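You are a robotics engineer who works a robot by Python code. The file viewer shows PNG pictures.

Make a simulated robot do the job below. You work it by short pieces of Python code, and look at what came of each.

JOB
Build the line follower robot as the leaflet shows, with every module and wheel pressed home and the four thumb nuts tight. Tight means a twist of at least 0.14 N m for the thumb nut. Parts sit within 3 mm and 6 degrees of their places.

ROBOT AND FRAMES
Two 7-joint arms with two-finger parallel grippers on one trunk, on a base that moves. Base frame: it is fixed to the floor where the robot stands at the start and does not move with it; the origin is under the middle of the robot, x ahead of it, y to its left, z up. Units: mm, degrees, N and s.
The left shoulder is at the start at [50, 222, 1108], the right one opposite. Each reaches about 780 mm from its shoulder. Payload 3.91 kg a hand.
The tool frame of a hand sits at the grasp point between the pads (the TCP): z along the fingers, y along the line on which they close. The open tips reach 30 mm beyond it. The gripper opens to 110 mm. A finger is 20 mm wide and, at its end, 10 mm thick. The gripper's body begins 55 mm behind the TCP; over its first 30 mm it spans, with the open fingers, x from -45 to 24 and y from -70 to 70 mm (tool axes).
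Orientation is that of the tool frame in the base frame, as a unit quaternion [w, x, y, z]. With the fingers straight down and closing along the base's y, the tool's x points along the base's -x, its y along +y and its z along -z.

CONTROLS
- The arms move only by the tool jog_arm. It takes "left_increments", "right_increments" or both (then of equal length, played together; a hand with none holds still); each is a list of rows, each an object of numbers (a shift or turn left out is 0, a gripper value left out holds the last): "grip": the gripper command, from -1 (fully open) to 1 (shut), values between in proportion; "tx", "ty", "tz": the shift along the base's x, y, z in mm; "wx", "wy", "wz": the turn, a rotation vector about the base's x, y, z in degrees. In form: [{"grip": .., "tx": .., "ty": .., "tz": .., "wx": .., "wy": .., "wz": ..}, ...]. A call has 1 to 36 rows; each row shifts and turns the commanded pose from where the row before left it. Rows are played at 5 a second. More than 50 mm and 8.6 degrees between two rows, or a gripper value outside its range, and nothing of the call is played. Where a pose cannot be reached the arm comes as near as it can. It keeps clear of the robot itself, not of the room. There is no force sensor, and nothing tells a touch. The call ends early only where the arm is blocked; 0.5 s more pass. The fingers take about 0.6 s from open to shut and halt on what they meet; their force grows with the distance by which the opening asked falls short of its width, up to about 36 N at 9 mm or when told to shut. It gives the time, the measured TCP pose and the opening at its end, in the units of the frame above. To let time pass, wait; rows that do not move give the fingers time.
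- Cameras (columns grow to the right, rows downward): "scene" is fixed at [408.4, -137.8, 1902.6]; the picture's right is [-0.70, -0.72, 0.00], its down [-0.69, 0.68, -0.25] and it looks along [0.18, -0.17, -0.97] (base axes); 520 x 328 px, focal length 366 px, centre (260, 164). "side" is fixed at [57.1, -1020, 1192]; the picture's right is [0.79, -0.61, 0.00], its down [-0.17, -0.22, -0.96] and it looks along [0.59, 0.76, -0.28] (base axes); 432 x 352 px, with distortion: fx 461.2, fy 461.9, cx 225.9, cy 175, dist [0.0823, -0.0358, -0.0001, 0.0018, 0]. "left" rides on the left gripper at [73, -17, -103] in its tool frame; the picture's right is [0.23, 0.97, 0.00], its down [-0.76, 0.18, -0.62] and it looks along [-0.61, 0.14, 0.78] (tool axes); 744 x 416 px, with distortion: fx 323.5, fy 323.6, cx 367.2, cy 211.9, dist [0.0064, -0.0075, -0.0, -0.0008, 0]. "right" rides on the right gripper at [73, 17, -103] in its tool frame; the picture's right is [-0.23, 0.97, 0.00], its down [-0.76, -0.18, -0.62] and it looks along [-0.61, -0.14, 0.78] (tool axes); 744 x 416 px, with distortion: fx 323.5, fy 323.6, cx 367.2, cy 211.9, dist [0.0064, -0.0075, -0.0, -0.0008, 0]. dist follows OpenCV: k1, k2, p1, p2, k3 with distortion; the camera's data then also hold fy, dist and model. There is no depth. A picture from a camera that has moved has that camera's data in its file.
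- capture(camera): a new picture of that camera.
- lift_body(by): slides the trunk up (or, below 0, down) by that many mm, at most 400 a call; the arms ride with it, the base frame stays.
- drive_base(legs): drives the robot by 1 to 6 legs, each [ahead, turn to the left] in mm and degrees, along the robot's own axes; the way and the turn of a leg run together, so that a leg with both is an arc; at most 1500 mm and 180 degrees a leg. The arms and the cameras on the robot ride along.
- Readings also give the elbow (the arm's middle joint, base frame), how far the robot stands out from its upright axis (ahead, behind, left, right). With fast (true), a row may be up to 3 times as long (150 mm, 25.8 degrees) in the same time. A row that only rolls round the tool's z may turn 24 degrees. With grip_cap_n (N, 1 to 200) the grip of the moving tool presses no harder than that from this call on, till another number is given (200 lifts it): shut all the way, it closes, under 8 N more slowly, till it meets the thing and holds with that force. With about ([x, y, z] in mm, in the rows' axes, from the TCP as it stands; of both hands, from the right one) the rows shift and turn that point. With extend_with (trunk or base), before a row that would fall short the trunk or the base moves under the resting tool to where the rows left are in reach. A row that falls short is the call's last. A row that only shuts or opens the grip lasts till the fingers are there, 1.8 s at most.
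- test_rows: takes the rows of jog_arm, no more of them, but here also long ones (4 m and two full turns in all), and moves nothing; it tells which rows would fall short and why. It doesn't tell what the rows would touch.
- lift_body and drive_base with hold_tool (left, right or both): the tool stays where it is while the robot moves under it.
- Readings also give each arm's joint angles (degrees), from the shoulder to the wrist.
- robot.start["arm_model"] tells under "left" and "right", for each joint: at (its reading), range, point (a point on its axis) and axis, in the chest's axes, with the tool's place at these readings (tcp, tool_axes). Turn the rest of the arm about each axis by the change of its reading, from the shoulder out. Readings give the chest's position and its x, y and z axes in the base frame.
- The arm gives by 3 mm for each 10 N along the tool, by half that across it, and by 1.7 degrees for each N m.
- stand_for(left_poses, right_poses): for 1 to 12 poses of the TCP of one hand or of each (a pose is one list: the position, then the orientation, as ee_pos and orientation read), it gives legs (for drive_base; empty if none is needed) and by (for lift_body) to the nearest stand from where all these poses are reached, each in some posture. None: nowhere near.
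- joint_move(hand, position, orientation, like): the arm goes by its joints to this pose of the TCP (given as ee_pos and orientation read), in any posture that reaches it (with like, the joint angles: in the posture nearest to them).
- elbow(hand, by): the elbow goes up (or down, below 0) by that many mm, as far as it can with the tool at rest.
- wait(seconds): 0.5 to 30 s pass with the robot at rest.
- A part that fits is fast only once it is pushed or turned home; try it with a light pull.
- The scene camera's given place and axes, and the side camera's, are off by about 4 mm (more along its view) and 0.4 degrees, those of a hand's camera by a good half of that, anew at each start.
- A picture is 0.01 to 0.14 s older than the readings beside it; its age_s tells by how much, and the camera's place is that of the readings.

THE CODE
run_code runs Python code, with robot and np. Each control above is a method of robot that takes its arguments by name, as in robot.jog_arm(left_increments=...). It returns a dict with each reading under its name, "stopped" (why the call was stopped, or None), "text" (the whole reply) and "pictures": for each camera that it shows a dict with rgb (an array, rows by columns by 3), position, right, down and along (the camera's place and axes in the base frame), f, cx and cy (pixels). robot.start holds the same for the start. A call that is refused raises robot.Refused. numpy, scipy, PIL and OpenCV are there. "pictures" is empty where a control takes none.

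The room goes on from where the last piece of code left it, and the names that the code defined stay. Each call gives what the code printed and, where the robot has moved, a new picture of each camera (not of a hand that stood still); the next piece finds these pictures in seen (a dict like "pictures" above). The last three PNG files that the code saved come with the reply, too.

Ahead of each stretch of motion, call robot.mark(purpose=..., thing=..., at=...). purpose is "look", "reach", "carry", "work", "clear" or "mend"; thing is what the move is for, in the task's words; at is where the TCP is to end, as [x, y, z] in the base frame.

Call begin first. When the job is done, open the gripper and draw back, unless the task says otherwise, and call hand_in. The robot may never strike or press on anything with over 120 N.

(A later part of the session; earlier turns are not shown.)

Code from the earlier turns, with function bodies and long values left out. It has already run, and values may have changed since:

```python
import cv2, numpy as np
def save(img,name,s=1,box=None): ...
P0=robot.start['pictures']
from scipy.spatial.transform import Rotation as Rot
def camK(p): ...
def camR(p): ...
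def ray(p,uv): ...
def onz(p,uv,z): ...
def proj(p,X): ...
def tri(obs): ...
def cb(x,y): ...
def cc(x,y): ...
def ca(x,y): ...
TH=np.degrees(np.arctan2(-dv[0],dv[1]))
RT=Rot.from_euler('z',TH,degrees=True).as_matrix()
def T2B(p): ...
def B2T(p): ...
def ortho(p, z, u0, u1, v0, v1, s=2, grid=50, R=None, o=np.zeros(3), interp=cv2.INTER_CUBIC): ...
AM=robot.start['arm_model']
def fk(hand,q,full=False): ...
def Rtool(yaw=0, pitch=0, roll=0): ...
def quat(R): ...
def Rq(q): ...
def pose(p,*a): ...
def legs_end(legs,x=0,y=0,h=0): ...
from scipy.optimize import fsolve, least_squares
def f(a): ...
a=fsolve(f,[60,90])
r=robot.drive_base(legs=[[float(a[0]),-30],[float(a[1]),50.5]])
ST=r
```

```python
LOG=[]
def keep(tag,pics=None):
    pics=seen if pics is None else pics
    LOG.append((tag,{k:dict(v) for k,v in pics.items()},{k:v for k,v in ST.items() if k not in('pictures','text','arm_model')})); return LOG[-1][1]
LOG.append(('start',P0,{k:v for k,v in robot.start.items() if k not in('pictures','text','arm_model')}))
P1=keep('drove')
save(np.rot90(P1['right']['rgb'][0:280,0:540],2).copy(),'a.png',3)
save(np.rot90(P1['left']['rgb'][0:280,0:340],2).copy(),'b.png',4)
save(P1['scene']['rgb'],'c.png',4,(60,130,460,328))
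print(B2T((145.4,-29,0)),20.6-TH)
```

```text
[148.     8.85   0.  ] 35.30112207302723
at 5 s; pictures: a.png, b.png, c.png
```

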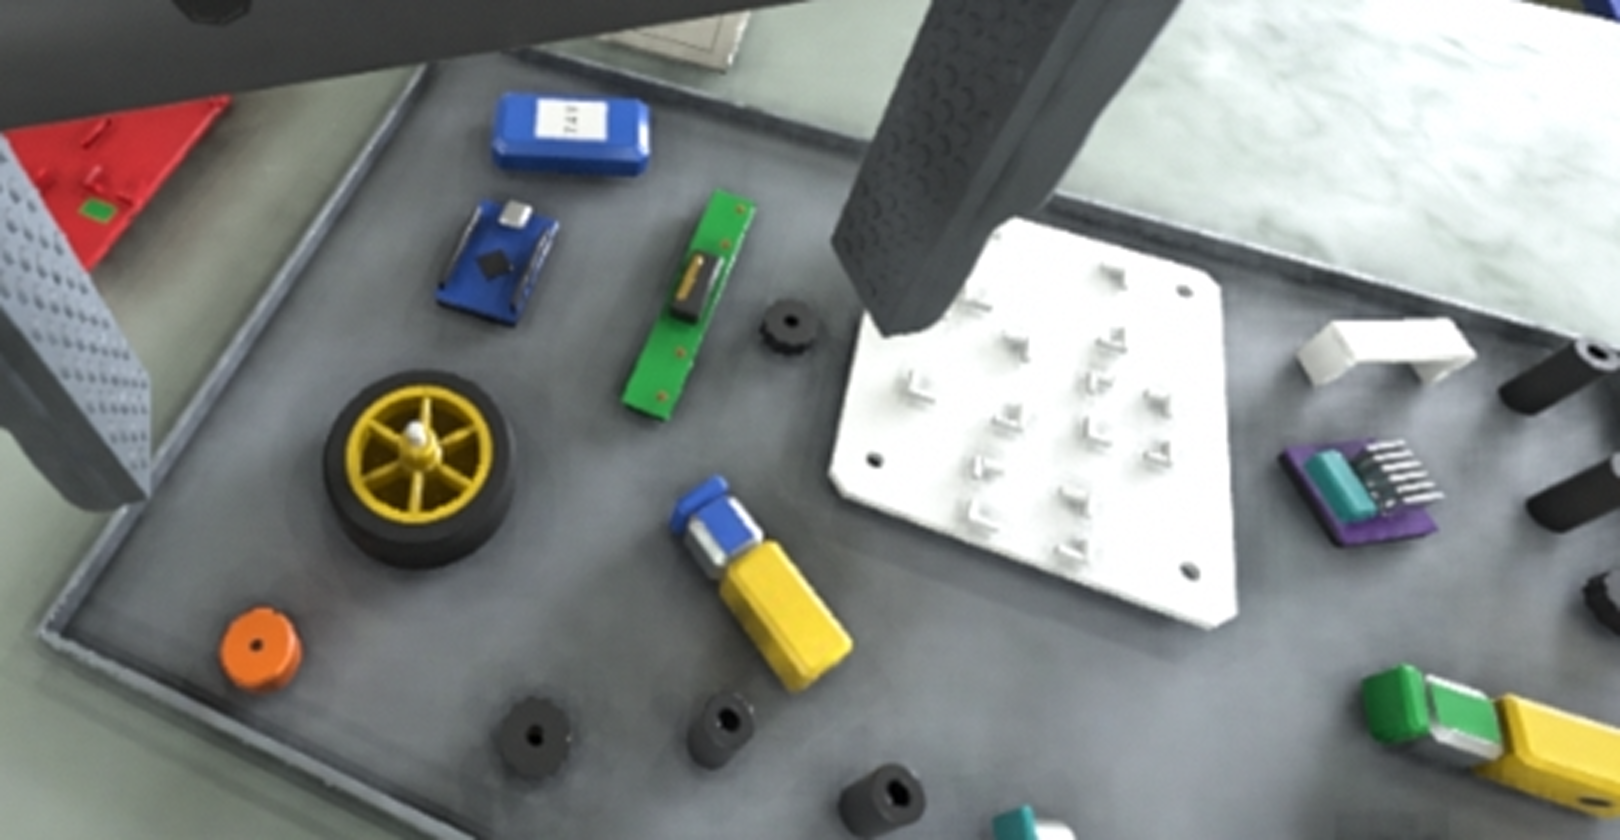

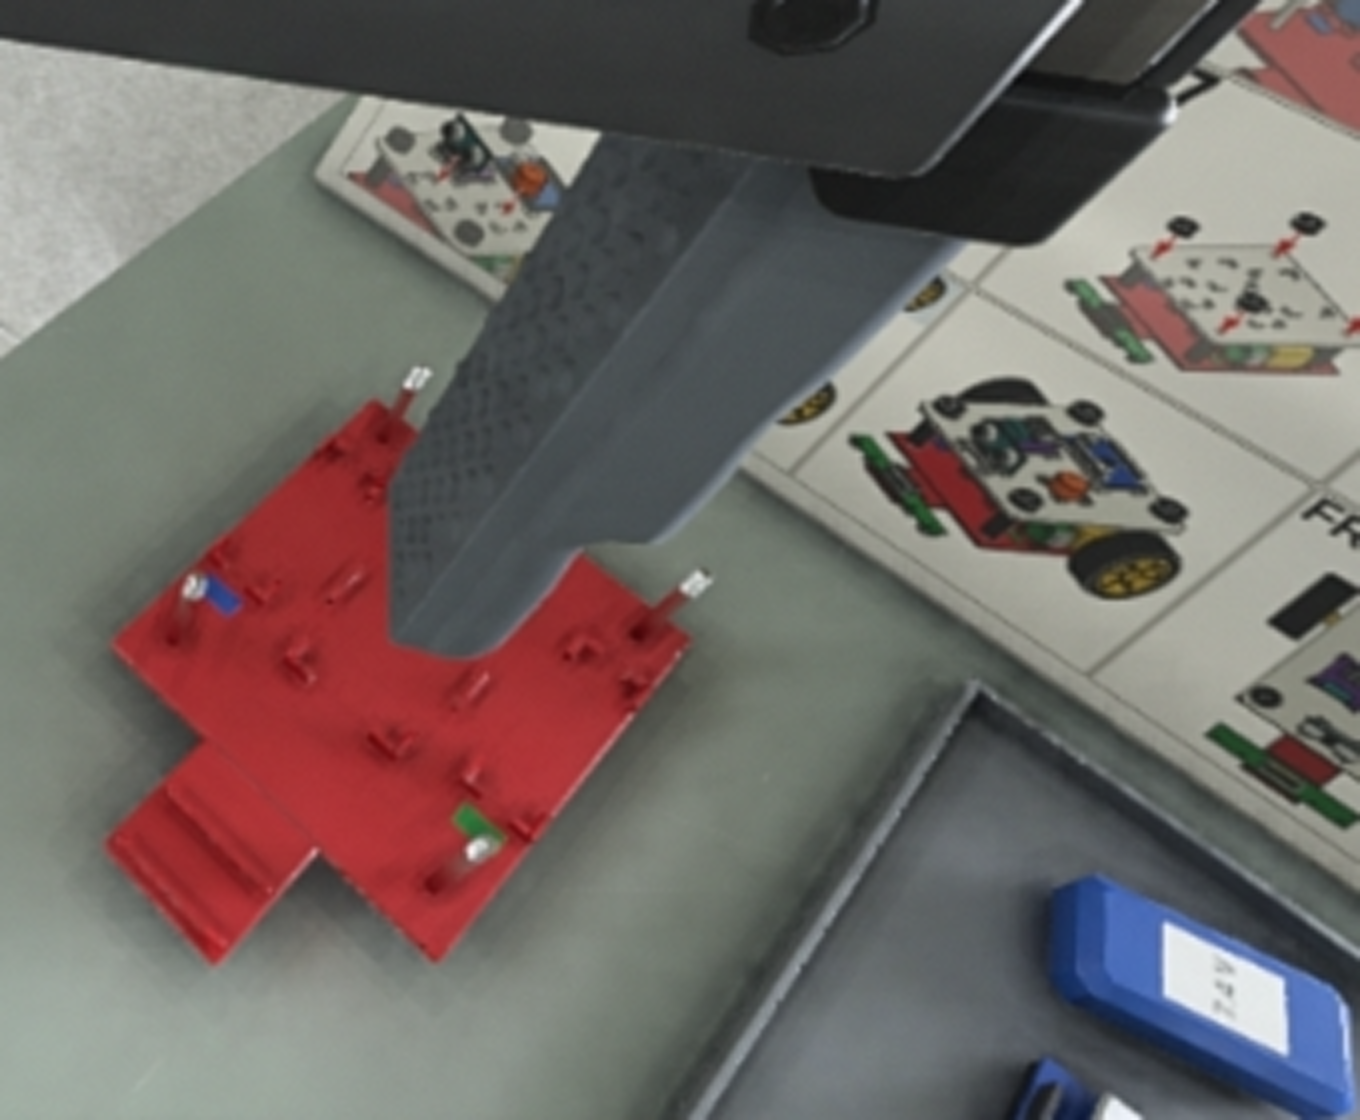

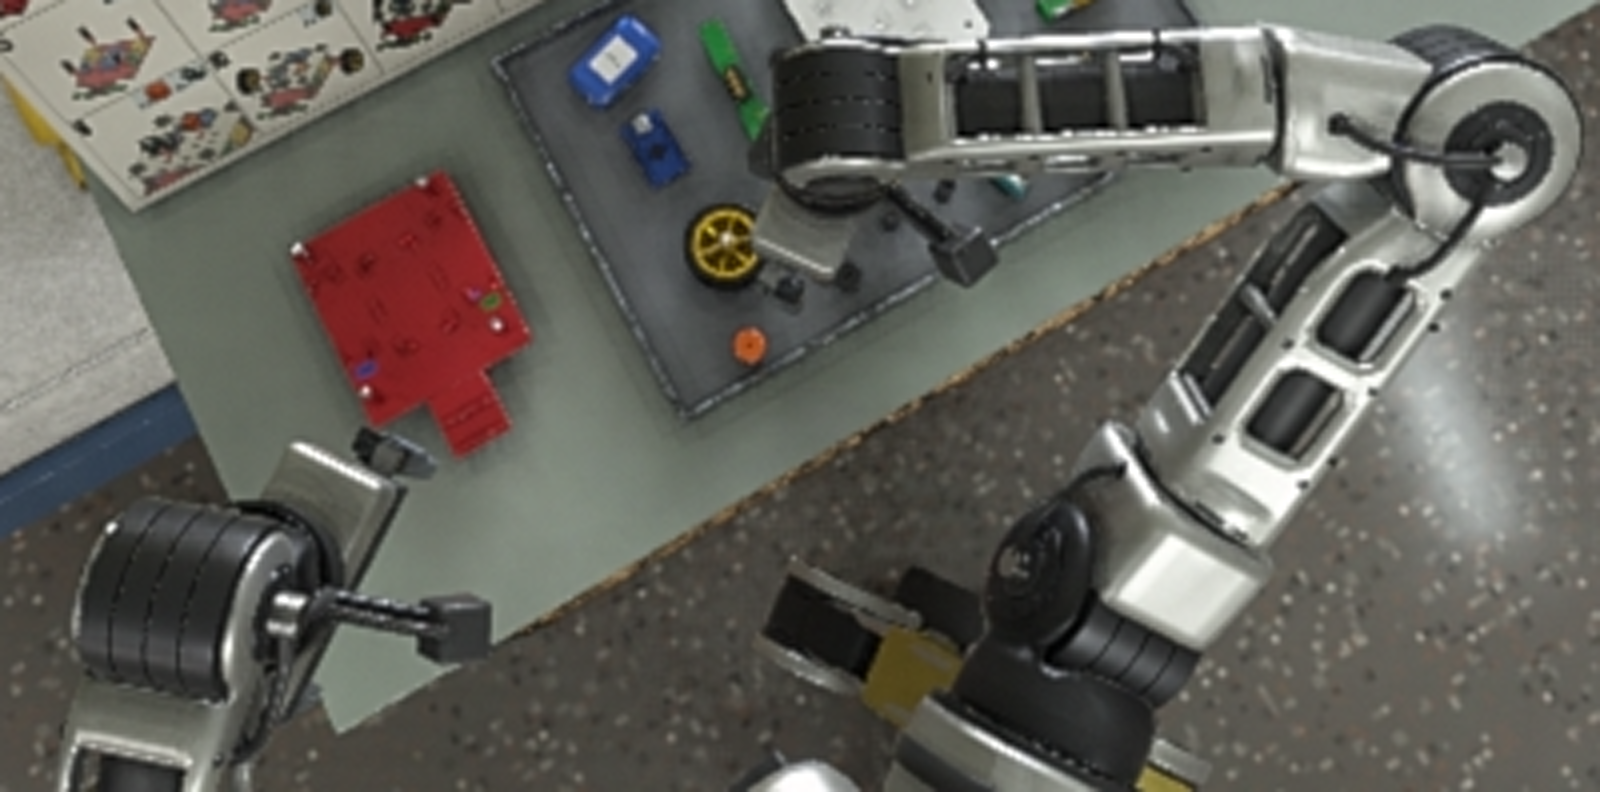

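```python
from scipy.spatial.transform import Slerp
CMD={h:[np.array(ST[h+'_ee_pos'],float),Rq(ST[h+'_orientation']),-1.0] for h in('left','right')}
def g_of(gap): return float(np.clip(1-gap/55.,-1,1))
def plan(hand,wps,v=45,w=8.0,acc=18,blend=25,vend=None,start=None):
    """wps: list of (pos_base,R or None,grip or None). Returns list of (p,R,g) per row; corners blended."""
    p0,R0_,g0=CMD[hand] if start is None else start
    Ps=[np.array(p0,float)];Rs=[R0_];Gs=[g0]
    for wp in wps:
        Ps.append(np.array(wp[0],float) if wp[0] is not None else Ps[-1]);Rs.append(wp[1] if wp[1] is not None else Rs[-1]);Gs.append(wp[2] if len(wp)>2 and wp[2] is not None else Gs[-1])
    # dense samples in a metric where 1 unit = 1 mm or w/v degrees
    DP=[Ps[0]];DQ=[Rot.from_matrix(Rs[0]).as_quat()];DG=[Gs[0]]
    for i in range(1,len(Ps)):
        dr=Rot.from_matrix(Rs[i]@Rs[i-1].T).as_rotvec()
        L=max(np.linalg.norm(Ps[i]-Ps[i-1]),np.degrees(np.linalg.norm(dr))*v/w,1e-3); n=max(1,int(np.ceil(L*2)))
        for k in range(1,n+1):
            t=k/n;DP.append(Ps[i-1]+(Ps[i]-Ps[i-1])*t)
            q=(Rot.from_rotvec(dr*t)*Rot.from_matrix(Rs[i-1])).as_quat()
            DQ.append(q if q@DQ[-1]>0 else -q);DG.append(Gs[i-1]+(Gs[i]-Gs[i-1])*t)
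    DP=np.array(DP);DQ=np.array(DQ);DG=np.array(DG);N=len(DP)
    if blend and len(wps)>1:
        def sm(A):
            C=np.cumsum(np.vstack([np.zeros((1,A.shape[1])),A]),0);i=np.arange(N);h=np.minimum(np.minimum(i,N-1-i),int(blend*2))
            return (C[i+h+1]-C[i-h])/(2*h+1)[:,None]
        DP=sm(DP);DQ=sm(DQ)
    RR=Rot.from_quat(DQ)
    ds=np.maximum(np.linalg.norm(np.diff(DP,axis=0),axis=1),np.degrees((RR[1:]*RR[:-1].inv()).magnitude())*v/w)+1e-9
    S=np.r_[0,np.cumsum(ds)];L=S[-1]
    ve=acc if vend is None else vend
    n=1
    while True:
        k=np.arange(n);st=np.minimum(np.minimum(v,acc*(k+.7)),np.maximum(ve*.7,0)+acc*(n-1-k)*(1 if vend is None else .5))
        if st.sum()>=L: break
        n+=1
    ss=np.cumsum(st)*L/st.sum(); out=[]
    for s in ss:
        x=np.interp(s,S,np.arange(N));i=min(int(x),N-2);t=x-i
        out.append((DP[i]*(1-t)+DP[i+1]*t,Rot.from_quat(DQ[i]*(1-t)+DQ[i+1]*t).as_matrix(),float(DG[i]*(1-t)+DG[i+1]*t)))
    out[-1]=(Ps[-1],Rs[-1],Gs[-1]); return out
def torows(hand,tr,start=None):
    p,R,g=CMD[hand] if start is None else start;rows=[]
    for P,Rn,G in tr:
        d=P-p;w=Rot.from_matrix(Rn@R.T).as_rotvec(degrees=True)
        rows.append(dict(tx=float(d[0]),ty=float(d[1]),tz=float(d[2]),wx=float(w[0]),wy=float(w[1]),wz=float(w[2]),grip=float(np.clip(G,-1,1))));p,R=P,Rn
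    return rows
def test(**trs):
    kw={}
    n=max(len(t) for t in trs.values());k=int(np.ceil(n/36))
    for h,t in trs.items():
        t=list(t)+[t[-1]]*(n-len(t)); t2=t[::-1][::k][::-1]; kw[h+'_increments']=torows(h,t2)
    return robot.test_rows(**kw)
HIST=[]
def status(hs=('left','right')):
    for h in hs:
        p=np.array(ST[h+'_ee_pos']);R=Rq(ST[h+'_orientation'])
        print(h,'T',B2T(p),'read-cmd',B2T(p-CMD[h][0]),'rot',B2T(Rot.from_matrix(R@CMD[h][1].T).as_rotvec(degrees=True)),'gap',ST[h+'_finger_gap'],'q',ST[h+'_joint angles'])
def run(opts={},quiet=False,**trs):
    global ST
    n=max(len(t) for t in trs.values());trs={h:list(t)+[t[-1]]*(n-len(t)) for h,t in trs.items()}
    for i in range(0,n,36):
        kw={h+'_increments':torows(h,t[i:i+36]) for h,t in trs.items()}
        r=robot.jog_arm(**kw,**opts);ST=r
        for h,t in trs.items(): CMD[h]=list(t[i:i+36][-1])
        HIST.append(({h:list(CMD[h]) for h in CMD},{k:v for k,v in r.items() if k!='pictures'}))
        if r['stopped']:
            print('STOPPED',r['stopped']);print(r['text']);status(trs.keys());raise RuntimeError('stopped')
    if not quiet: status(trs.keys())
    return r
def mark(purpose,thing,pB): robot.mark(purpose=purpose,thing=thing,at=[round(float(x),1) for x in pB])
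# camera in tool frame (nominal)
CAMT={}
for h,sg in(('left',-1),('right',1)):
    Ts=[];Rs=[]
    for tag,pp,s in LOG:
        R=Rq(s[h+'_orientation']);Ts.append(R.T@(pp[h]['position']-np.array(s[h+'_ee_pos'])));Rs.append(camR(pp[h])@R)
    print(h,Ts);print(np.round(Rs[0],4).tolist(),np.round(Rs[1],4).tolist())
    CAMT[h]=(np.array([73,17*sg,-103.]),Rs[0])
def tool_for_cam(h,cT,alongT,rightT):
    a=T2B(alongT);a/=np.linalg.norm(a);r=T2B(rightT);r-=a*(a@r);r/=np.linalg.norm(r);d=np.cross(a,r)
    R=np.array([r,d,a]).T@CAMT[h][1]; return T2B(cT)-R@CAMT[h][0],R
def el(d): return (np.cos(np.radians(d)),0,np.sin(np.radians(d)))
pA,RA=tool_for_cam('right',(795,85,1108),el(-15),(0,1,0))
pB,RB=tool_for_cam('right',(730,85,995),el(-15),(0,1,0))
print(B2T(pA),B2T(pB))
trA=plan('right',[(pA,RA,1.0)]); print(len(trA))
trB=plan('right',[(pB,RB,1.0)],start=trA[-1])
print(test(right=trA+trB)['text'])
```

```text
left [array([  74.6 ,  -16.2 , -101.67]), array([  74.  ,  -15.45, -102.8 ])]
[[0.2288, 0.9735, -0.001], [-0.7606, 0.1781, -0.6243], [-0.6076, 0.1436, 0.7812]] [[0.2287, 0.9735, 0.0017], [-0.7598, 0.1796, -0.6248], [-0.6086, 0.1416, 0.7807]]
right [array([  74.5 ,   16.29, -103.73]), array([  74.78,   16.44, -103.3 ])]
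[[-0.2265, 0.974, -0.0016], [-0.7605, -0.1779, -0.6245], [-0.6085, -0.1403, 0.781]] [[-0.2267, 0.974, -0.0], [-0.7614, -0.1773, -0.6235], [-0.6073, -0.1413, 0.7818]]
[ 916.42   84.82 1069.48] [851.42  84.82 956.48]
12
right hand would fall short: row 12 (row 12: joint 1, 2 at its end (1 is at the shoulder); short by 4.0 mm and 0.0 degrees; another posture of the arm reaches the last pose; with extend_with the robot looks for a place from which the rows are in reach)
at 5 s; pictures: scene, side
```

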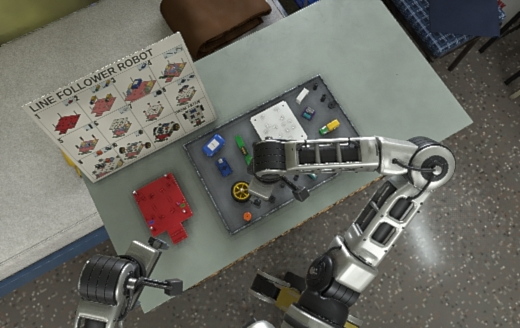

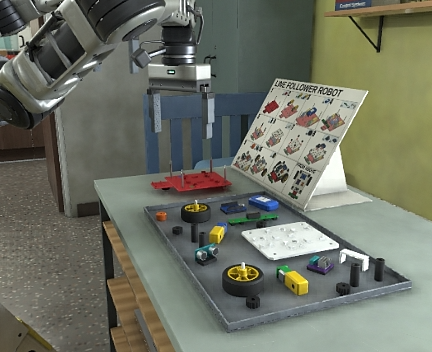

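```python
def chest(s=None):
    s=ST if s is None else s
    return np.array(s['chest position'],float),np.array(s['chest axes'],float).T
def fkB(hand,q,s=None,full=False):
    c,C=chest(s);P,R,pts,ax=fk(hand,q,True)
    return (C@P+c,C@R,pts@C.T+c) if full else (C@P+c,C@R)
def ik(hand,p,R,q0,wq=0.02,s=None,elbz=None,lim=True):
    rg=np.array(AM[hand]['range'])
    def res(q):
        P,Rr,pts=fkB(hand,q,s,True)
        e=[P-p,3*Rot.from_matrix(Rr@R.T).as_rotvec(degrees=True),wq*(q-q0)]
        if elbz is not None: e.append([.3*(pts[3][2]-elbz)])
        return np.concatenate(e)
    o=least_squares(res,np.clip(q0,rg[:,0]+.1,rg[:,1]-.1),bounds=(rg[:,0],rg[:,1]) if lim else (-np.inf,np.inf))
    return o.x,np.linalg.norm(o.fun[:6])
qn=np.array([100,40,-70,70,100,-88,27.])
for name,p,R in [('A',pA,RA),('B',pB,RB),('chassis',T2B((700,143,960)),Rtool(0)),('post',T2B((762,194,900)),Rtool(0)),('far',T2B((803,-440,860)),Rtool(0)),('near',T2B((562,-142,850)),Rtool(0)),('motor',T2B((669,-409,850)),Rtool(-90)),('motor2',T2B((632,-193,850)),Rtool(-127))]:
    for ez in(1130,1200):
        best=[]
        for j3 in(-90,90):
            q0=qn.copy();q0[2]=j3
            q,e=ik('right',p,R,q0,elbz=ez);best.append((round(e,1),q.round(0),B2T(fkB('right',q,full=True)[2][3]).round(0)))
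        print(name,ez,*min(best,key=lambda b:b[0]+abs(b[1][2]+90)*.001))
```

```text
A 1130 0.0 [ 93.  32. -68.  49.  49. -85.  33.] [ 612. -110. 1130.]
A 1200 0.0 [ 113.   32. -116.   49.   85.  -69.   40.] [ 599. -117. 1200.]
B 1130 0.0 [  97.   45. -100.   78.   61.  -74.   61.] [ 613. -174. 1130.]
B 1200 0.0 [ 115.   38. -133.   78.   78.  -58.   68.] [ 600. -151. 1200.]
chassis 1130 0.0 [ 95.  37. -90.  78.  94. -94.  77.] [ 614. -132. 1130.]
chassis 1200 0.0 [ 113.   33. -120.   78.  113.  -78.   73.] [ 600. -123. 1200.]
post 1130 0.0 [  96.   18. -112.   43.  108.  -81.   58.] [ 595.  -38. 1130.]
post 1200 3.4 [ 107.   11. -147.   46.  142.  -68.   51.] [ 577.  -15. 1179.]
far 1130 0.7 [ 112.   79. -147.   34.  122.  -75.  -17.] [ 539. -342. 1116.]
far 1200 2.8 [ 114.   80. -147.   35.  120.  -75.  -16.] [ 537. -344. 1117.]
near 1130 0.0 [ 56. 100. -76. 136.  80. -73.  74.] [ 467. -400. 1130.]
near 1200 0.1 [  6. 110. -34. 136.  84. -57.  76.] [ 486. -370. 1200.]
motor 1130 0.0 [ 76. 114. -96.  89.  96. -71.  99.] [ 395. -430. 1130.]
motor 1200 0.0 [ 35. 115. -76.  89. 116. -55.  93.] [ 428. -404. 1200.]
motor2 1130 14.3 [170.  59. 147. 118. 110. -39. 172.] [ 501. -331. 1248.]
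motor2 1200 8.4 [170.  57. 147. 119. 111. -38. 172.] [ 499. -326. 1256.]
at 5 s; pictures: none, as the robot has not moved
```

```python
def leaf_clear(pT): return -((pT[0]-868)*0.871-(pT[2]-824)*0.491)
pA,RA=tool_for_cam('right',(790,85,1108),el(-15),(0,1,0))
qA,e=ik('right',pA,RA,np.array([93,32,-80,49,55,-85,33.]),elbz=1150);print(qA,e)
q0=np.array(ST['right_joint angles'])
for t in np.linspace(0,1,11):
    P,R,pts=fkB('right',q0+(qA-q0)*t,full=True);tip=B2T(P+R[:,2]*30)
    print(round(t,1),B2T(P).round(),'clear',round(leaf_clear(tip)),'elb',B2T(pts[3]).round(),'z',B2T(R[:,2]))
```

```text
[ 98.99  34.53 -82.1   51.03  59.4  -81.53  37.22] 0.002926637908078
0.0 [ 577. -139. 1050.] clear 350 elb [ 429. -386. 1239.] z [ 0. -0. -1.]
0.1 [ 626. -139. 1047.] clear 304 elb [ 446. -397. 1197.] z [ 0.06  0.14 -0.99]
0.2 [ 673. -138. 1037.] clear 258 elb [ 468. -395. 1158.] z [ 0.1   0.24 -0.97]
0.3 [ 716. -129. 1021.] clear 212 elb [ 493. -383. 1124.] z [ 0.13  0.31 -0.94]
0.4 [ 756. -111. 1003.] clear 168 elb [ 520. -361. 1098.] z [ 0.16  0.34 -0.93]
0.5 [792. -84. 988.] clear 128 elb [ 548. -330. 1082.] z [ 0.18  0.34 -0.92]
0.6 [823. -51. 978.] clear 96 elb [ 573. -293. 1077.] z [ 0.22  0.31 -0.92]
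0.7 [850. -14. 979.] clear 71 elb [ 593. -252. 1082.] z [ 0.27  0.26 -0.93]
0.8 [875.  23. 993.] clear 54 elb [ 608. -208. 1097.] z [ 0.35  0.19 -0.92]
0.9 [ 895.   56. 1022.] clear 48 elb [ 614. -164. 1120.] z [ 0.46  0.1  -0.88]
1.0 [ 911.   85. 1069.] clear 55 elb [ 611. -122. 1150.] z [ 0.59 -0.   -0.81]
at 5 s; pictures: none, as the robot has not moved
```

```python
pI=T2B((810,45,1075));qI,e=ik('right',pI,RA,qA,elbz=1150);print(qI,e)
cl=[leaf_clear(B2T(fkB('right',q0+(qI-q0)*t)[0])) for t in np.linspace(0,1,11)];print(np.round(cl))
mark('look','leaflet',pA)
r=robot.joint_move(hand='right',position=[float(x) for x in pI],orientation=quat(RA),like=[float(x) for x in qI]);ST=r
CMD['right'][0]=pI;CMD['right'][1]=RA
print(r['stopped']);status(['right'])
tr=plan('right',[(pA,RA,1.0)],v=35)
t=test(right=tr);print(t['text'])
if 'fall short' not in t['text']: run(right=tr)
```

```text
[102.    52.63 -84.24  90.22  62.71 -93.25  55.31] 0.009716477562167454
[364. 335. 305. 276. 248. 223. 202. 186. 175. 171. 174.]
None
right T [ 809.95   45.95 1075.4 ] read-cmd [-0.05  0.95  0.4 ] rot [-0.1   0.2   0.04] gap 110.0 q [102.4, 52.5, -84.7, 89.8, 63.1, -93.2, 55.0]
every row is in reach
right T [ 912.31   86.14 1069.  ] read-cmd [ 0.88  1.33 -0.48] rot [-0.02  0.33  0.06] gap 0.0 q [100.3, 34.4, -85.3, 50.5, 61.9, -80.6, 37.5]
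at 9 s; pictures: scene, right, side
```

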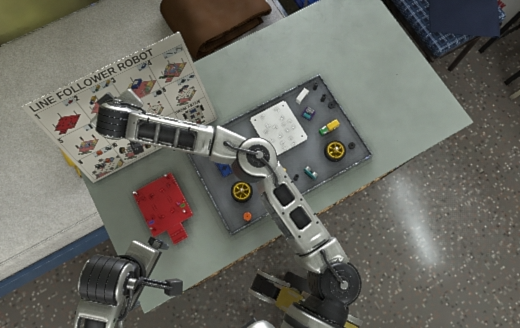

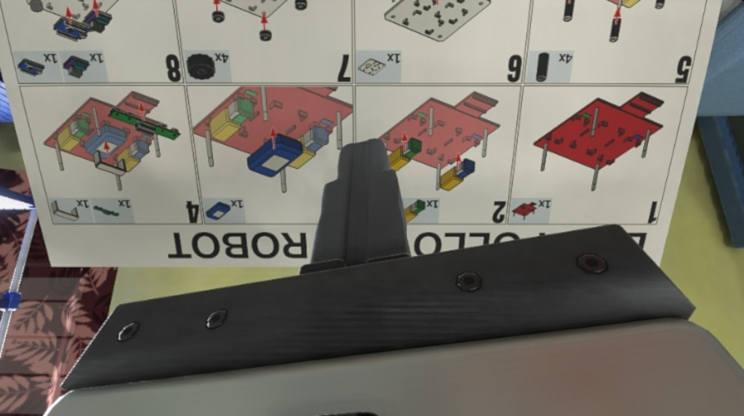

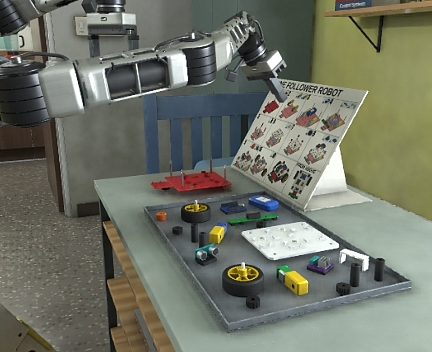

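```python
PA=keep('leafA')
save(np.rot90(PA['right']['rgb'][0:240,350:700],2).copy(),'a.png',4.5)
save(np.rot90(PA['right']['rgb'][0:240,10:360],2).copy(),'b.png',4.5)
```

```text
at 9 s; pictures: a.png, b.png
```

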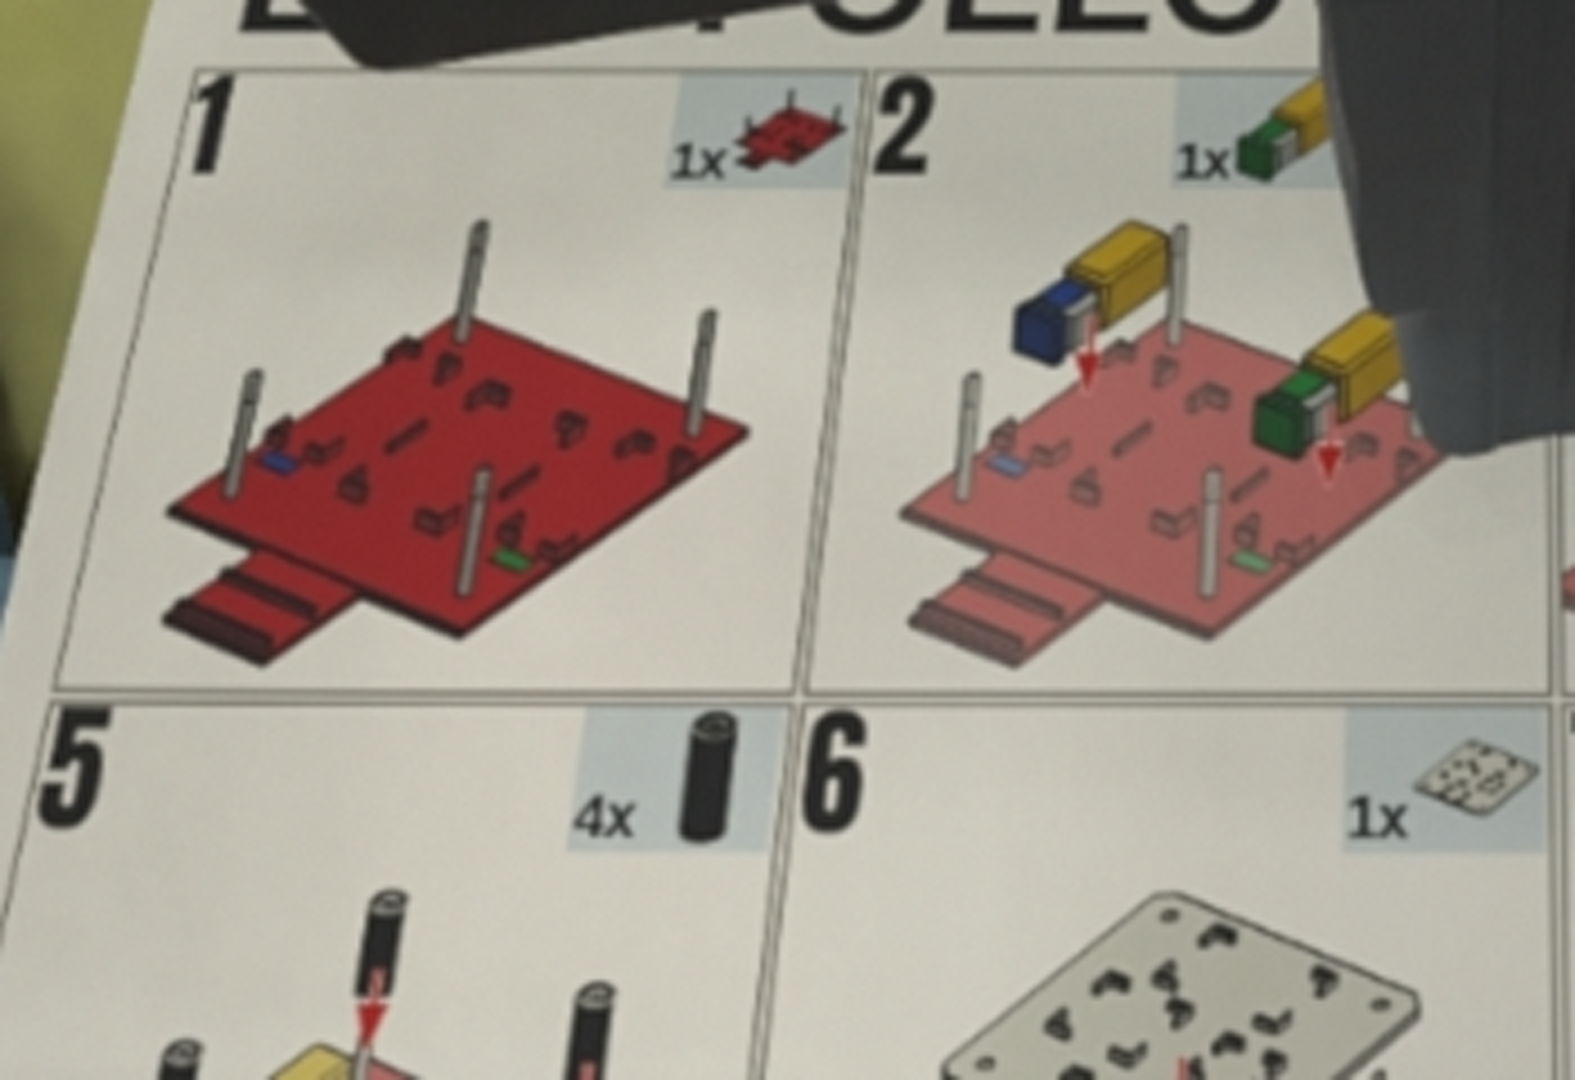

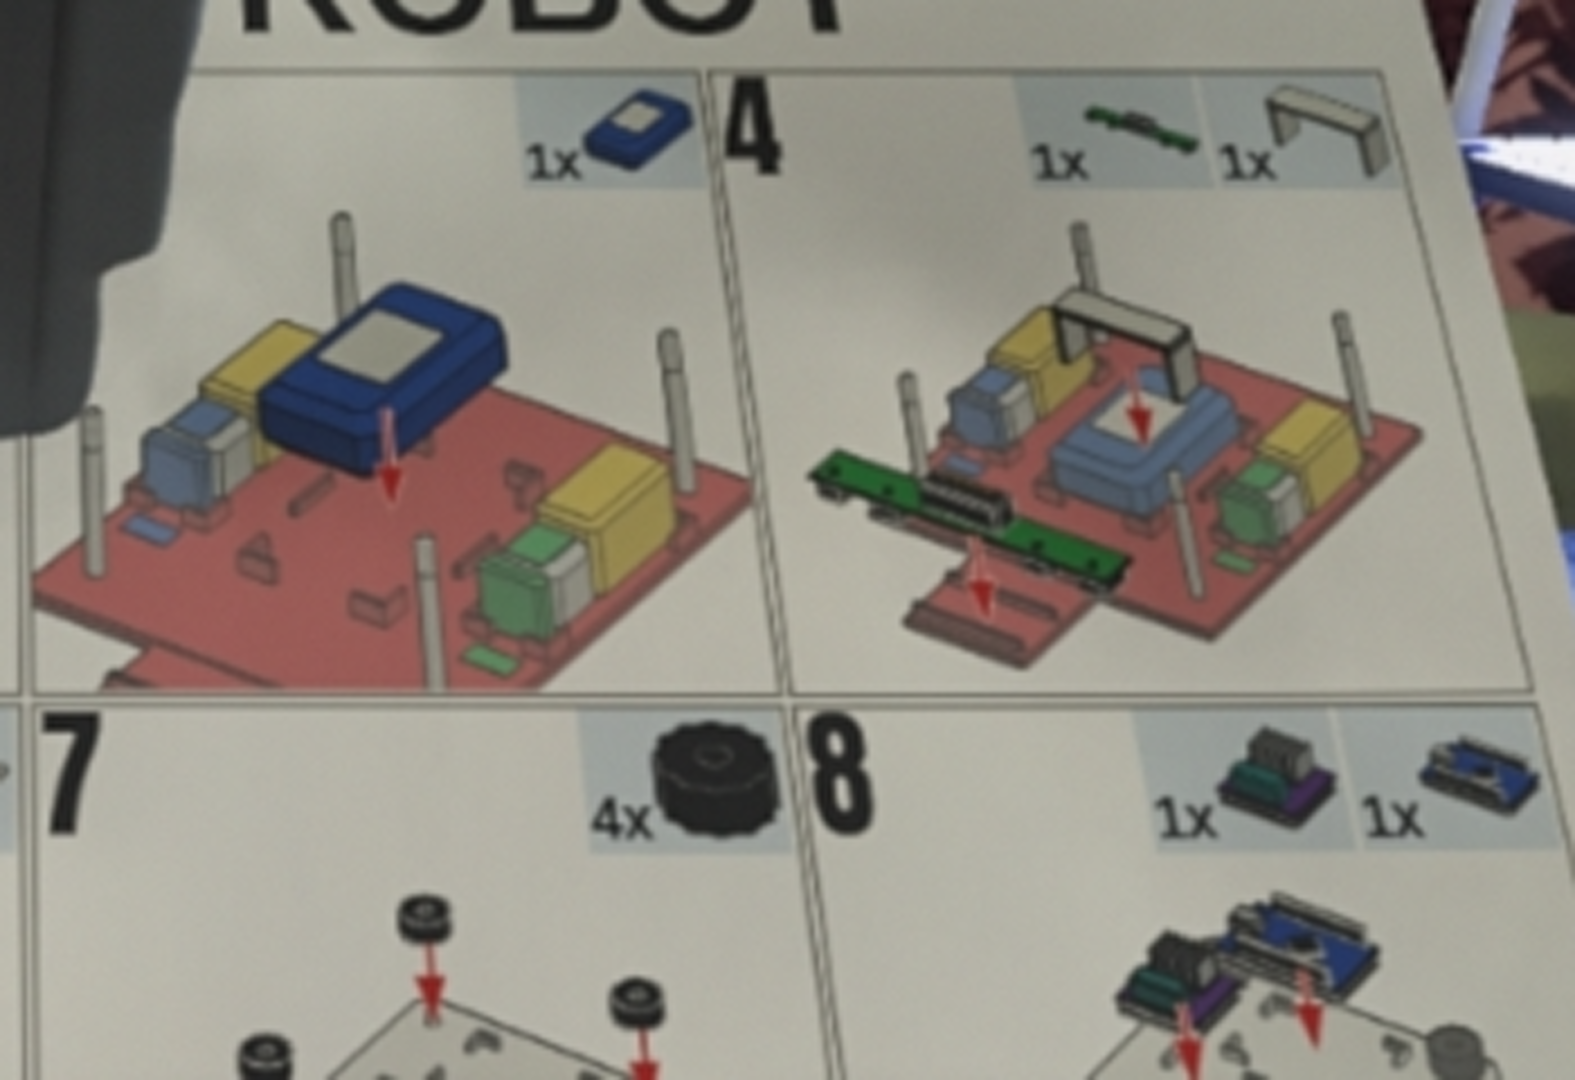

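```python
pB,RB=tool_for_cam('right',(724,83,987),el(-15),(0,1,0))
tr=plan('right',[(pB,RB,1.0)],v=40)
t=test(right=tr);print(t['text'])
mark('look','leaflet',pB)
if 'fall short' not in t['text']: run(right=tr)
```

```text
every row is in reach
right T [845.17  81.97 946.7 ] read-cmd [-0.26 -0.85 -1.78] rot [-0.1   0.17  0.04] gap 0.0 q [89.3, 46.1, -89.7, 80.3, 55.1, -77.9, 60.2]
at 11 s; pictures: scene, right, side
```

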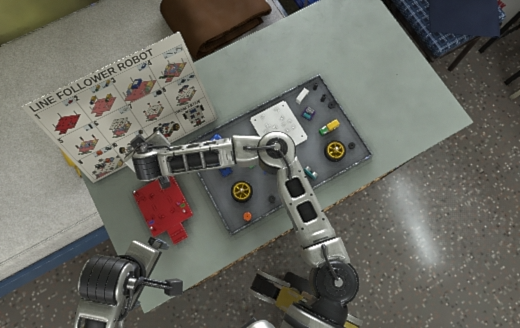

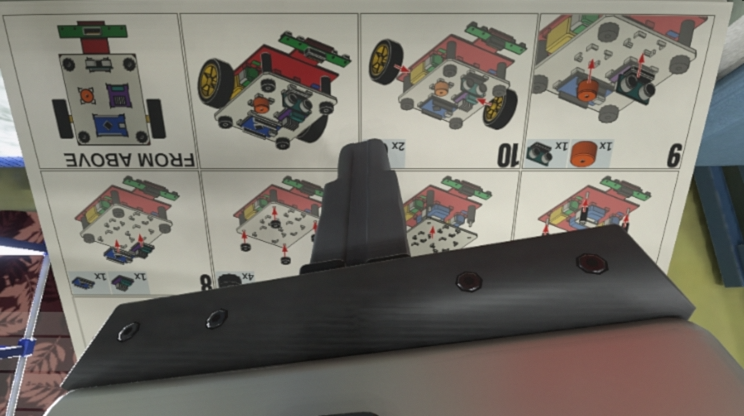

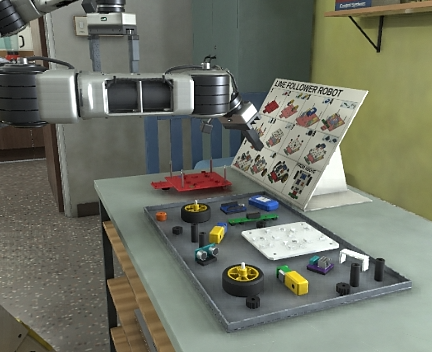

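```python
PB=keep('leafB')
save(np.rot90(PB['right']['rgb'][0:260,350:720],2).copy(),'a.png',4.5)
save(np.rot90(PB['right']['rgb'][0:260,0:370],2).copy(),'b.png',4.5)
```

```text
at 11 s; pictures: a.png, b.png
```

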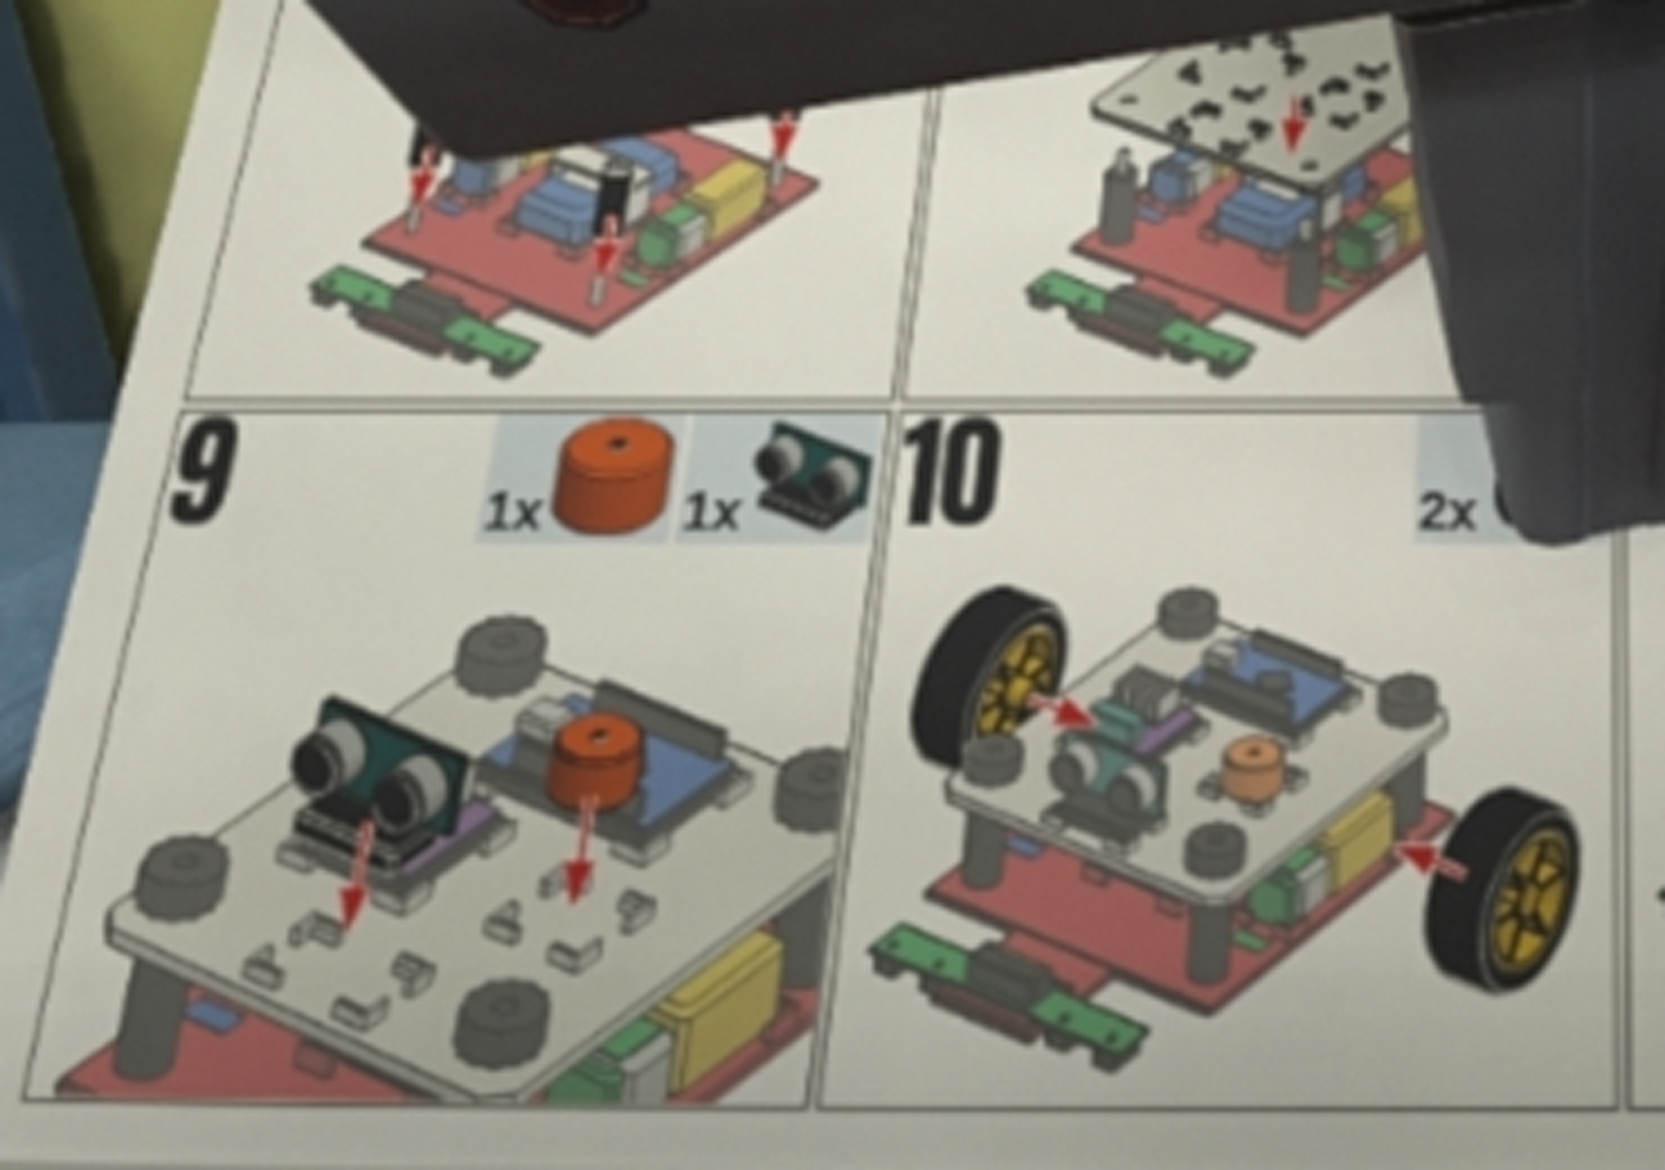

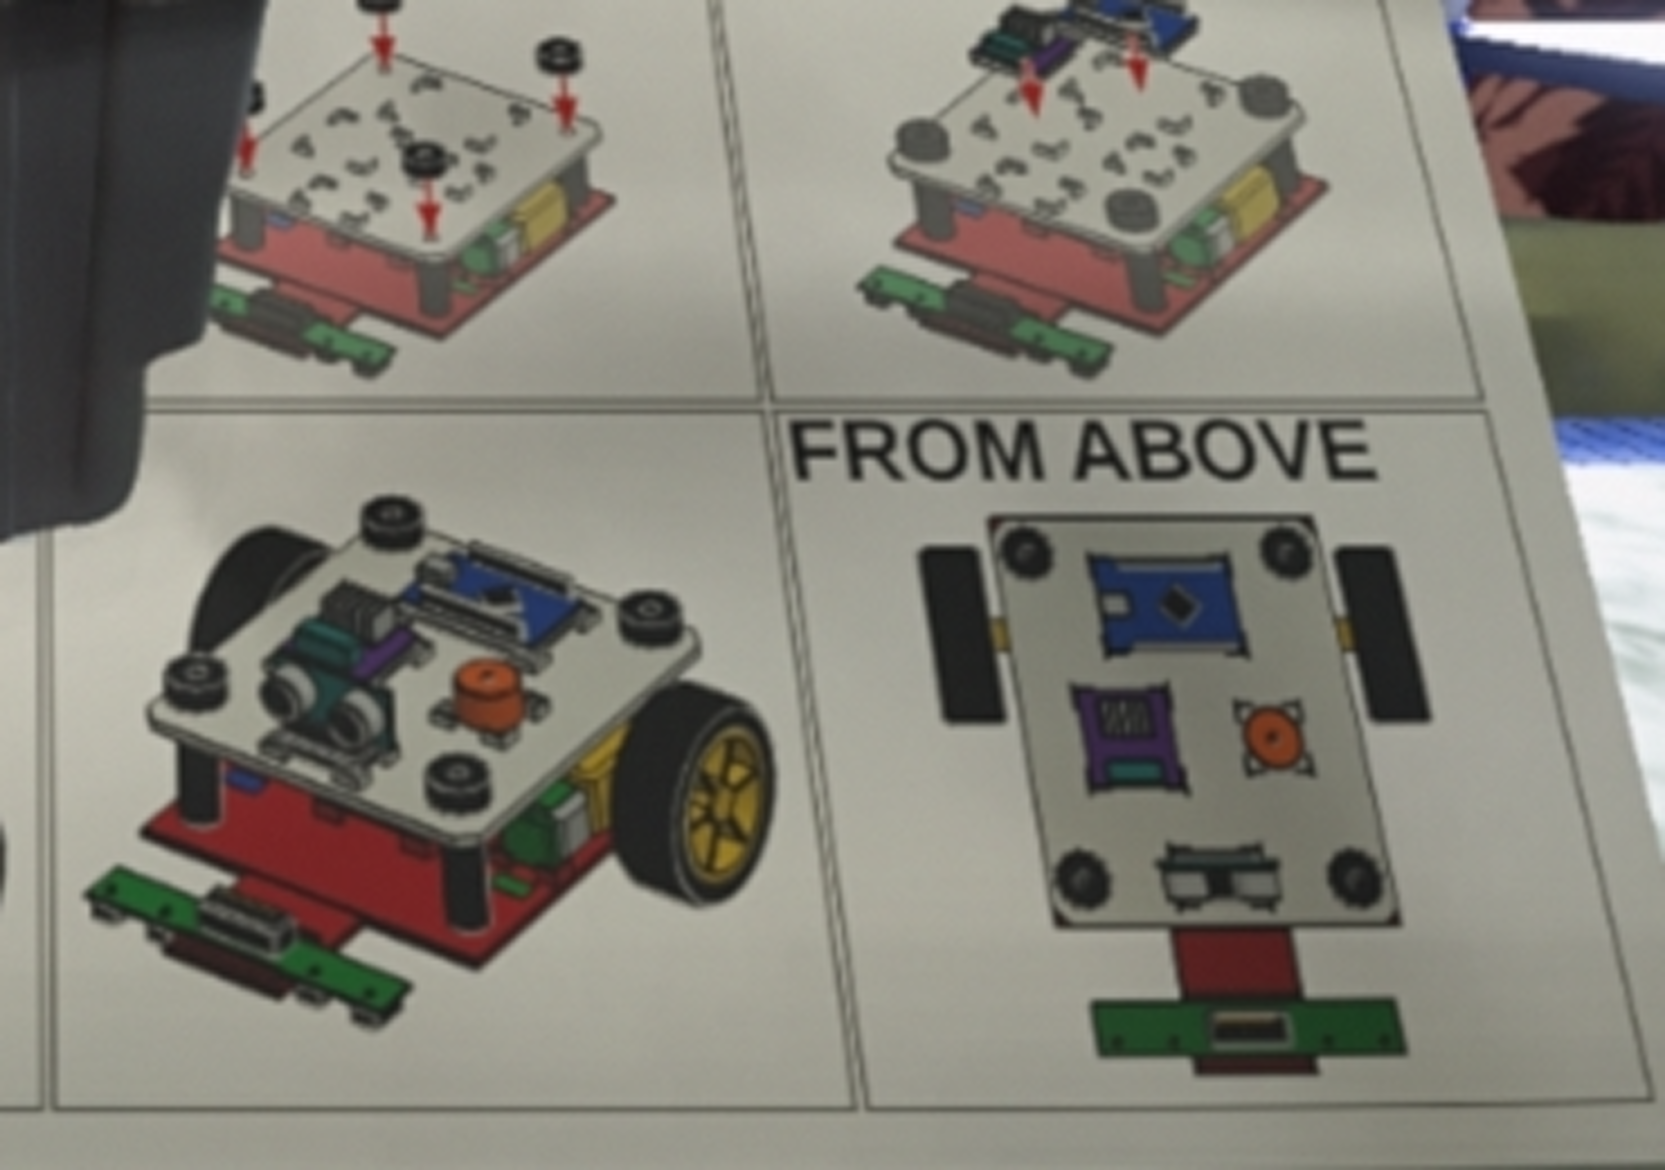

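```python
ta=np.radians(29.4)
RL=RT@np.array([[np.sin(ta),0,np.cos(ta)],[0,1,0],[-np.cos(ta),0,np.sin(ta)]]).T
oL=T2B((868,0,824))
save(ortho(PB['right'],0,0,105,-125,-5,s=11,grid=0,R=RL,o=oL,interp=cv2.INTER_LANCZOS4),'a.png')
save(ortho(PB['right'],0,0,105,-25,95,s=11,grid=0,R=RL,o=oL,interp=cv2.INTER_LANCZOS4),'b.png')
save(ortho(PA['right'],0,175,280,-125,-5,s=11,grid=0,R=RL,o=oL,interp=cv2.INTER_LANCZOS4),'c.png')
```

```text
at 11 s; pictures: a.png, b.png, c.png
```

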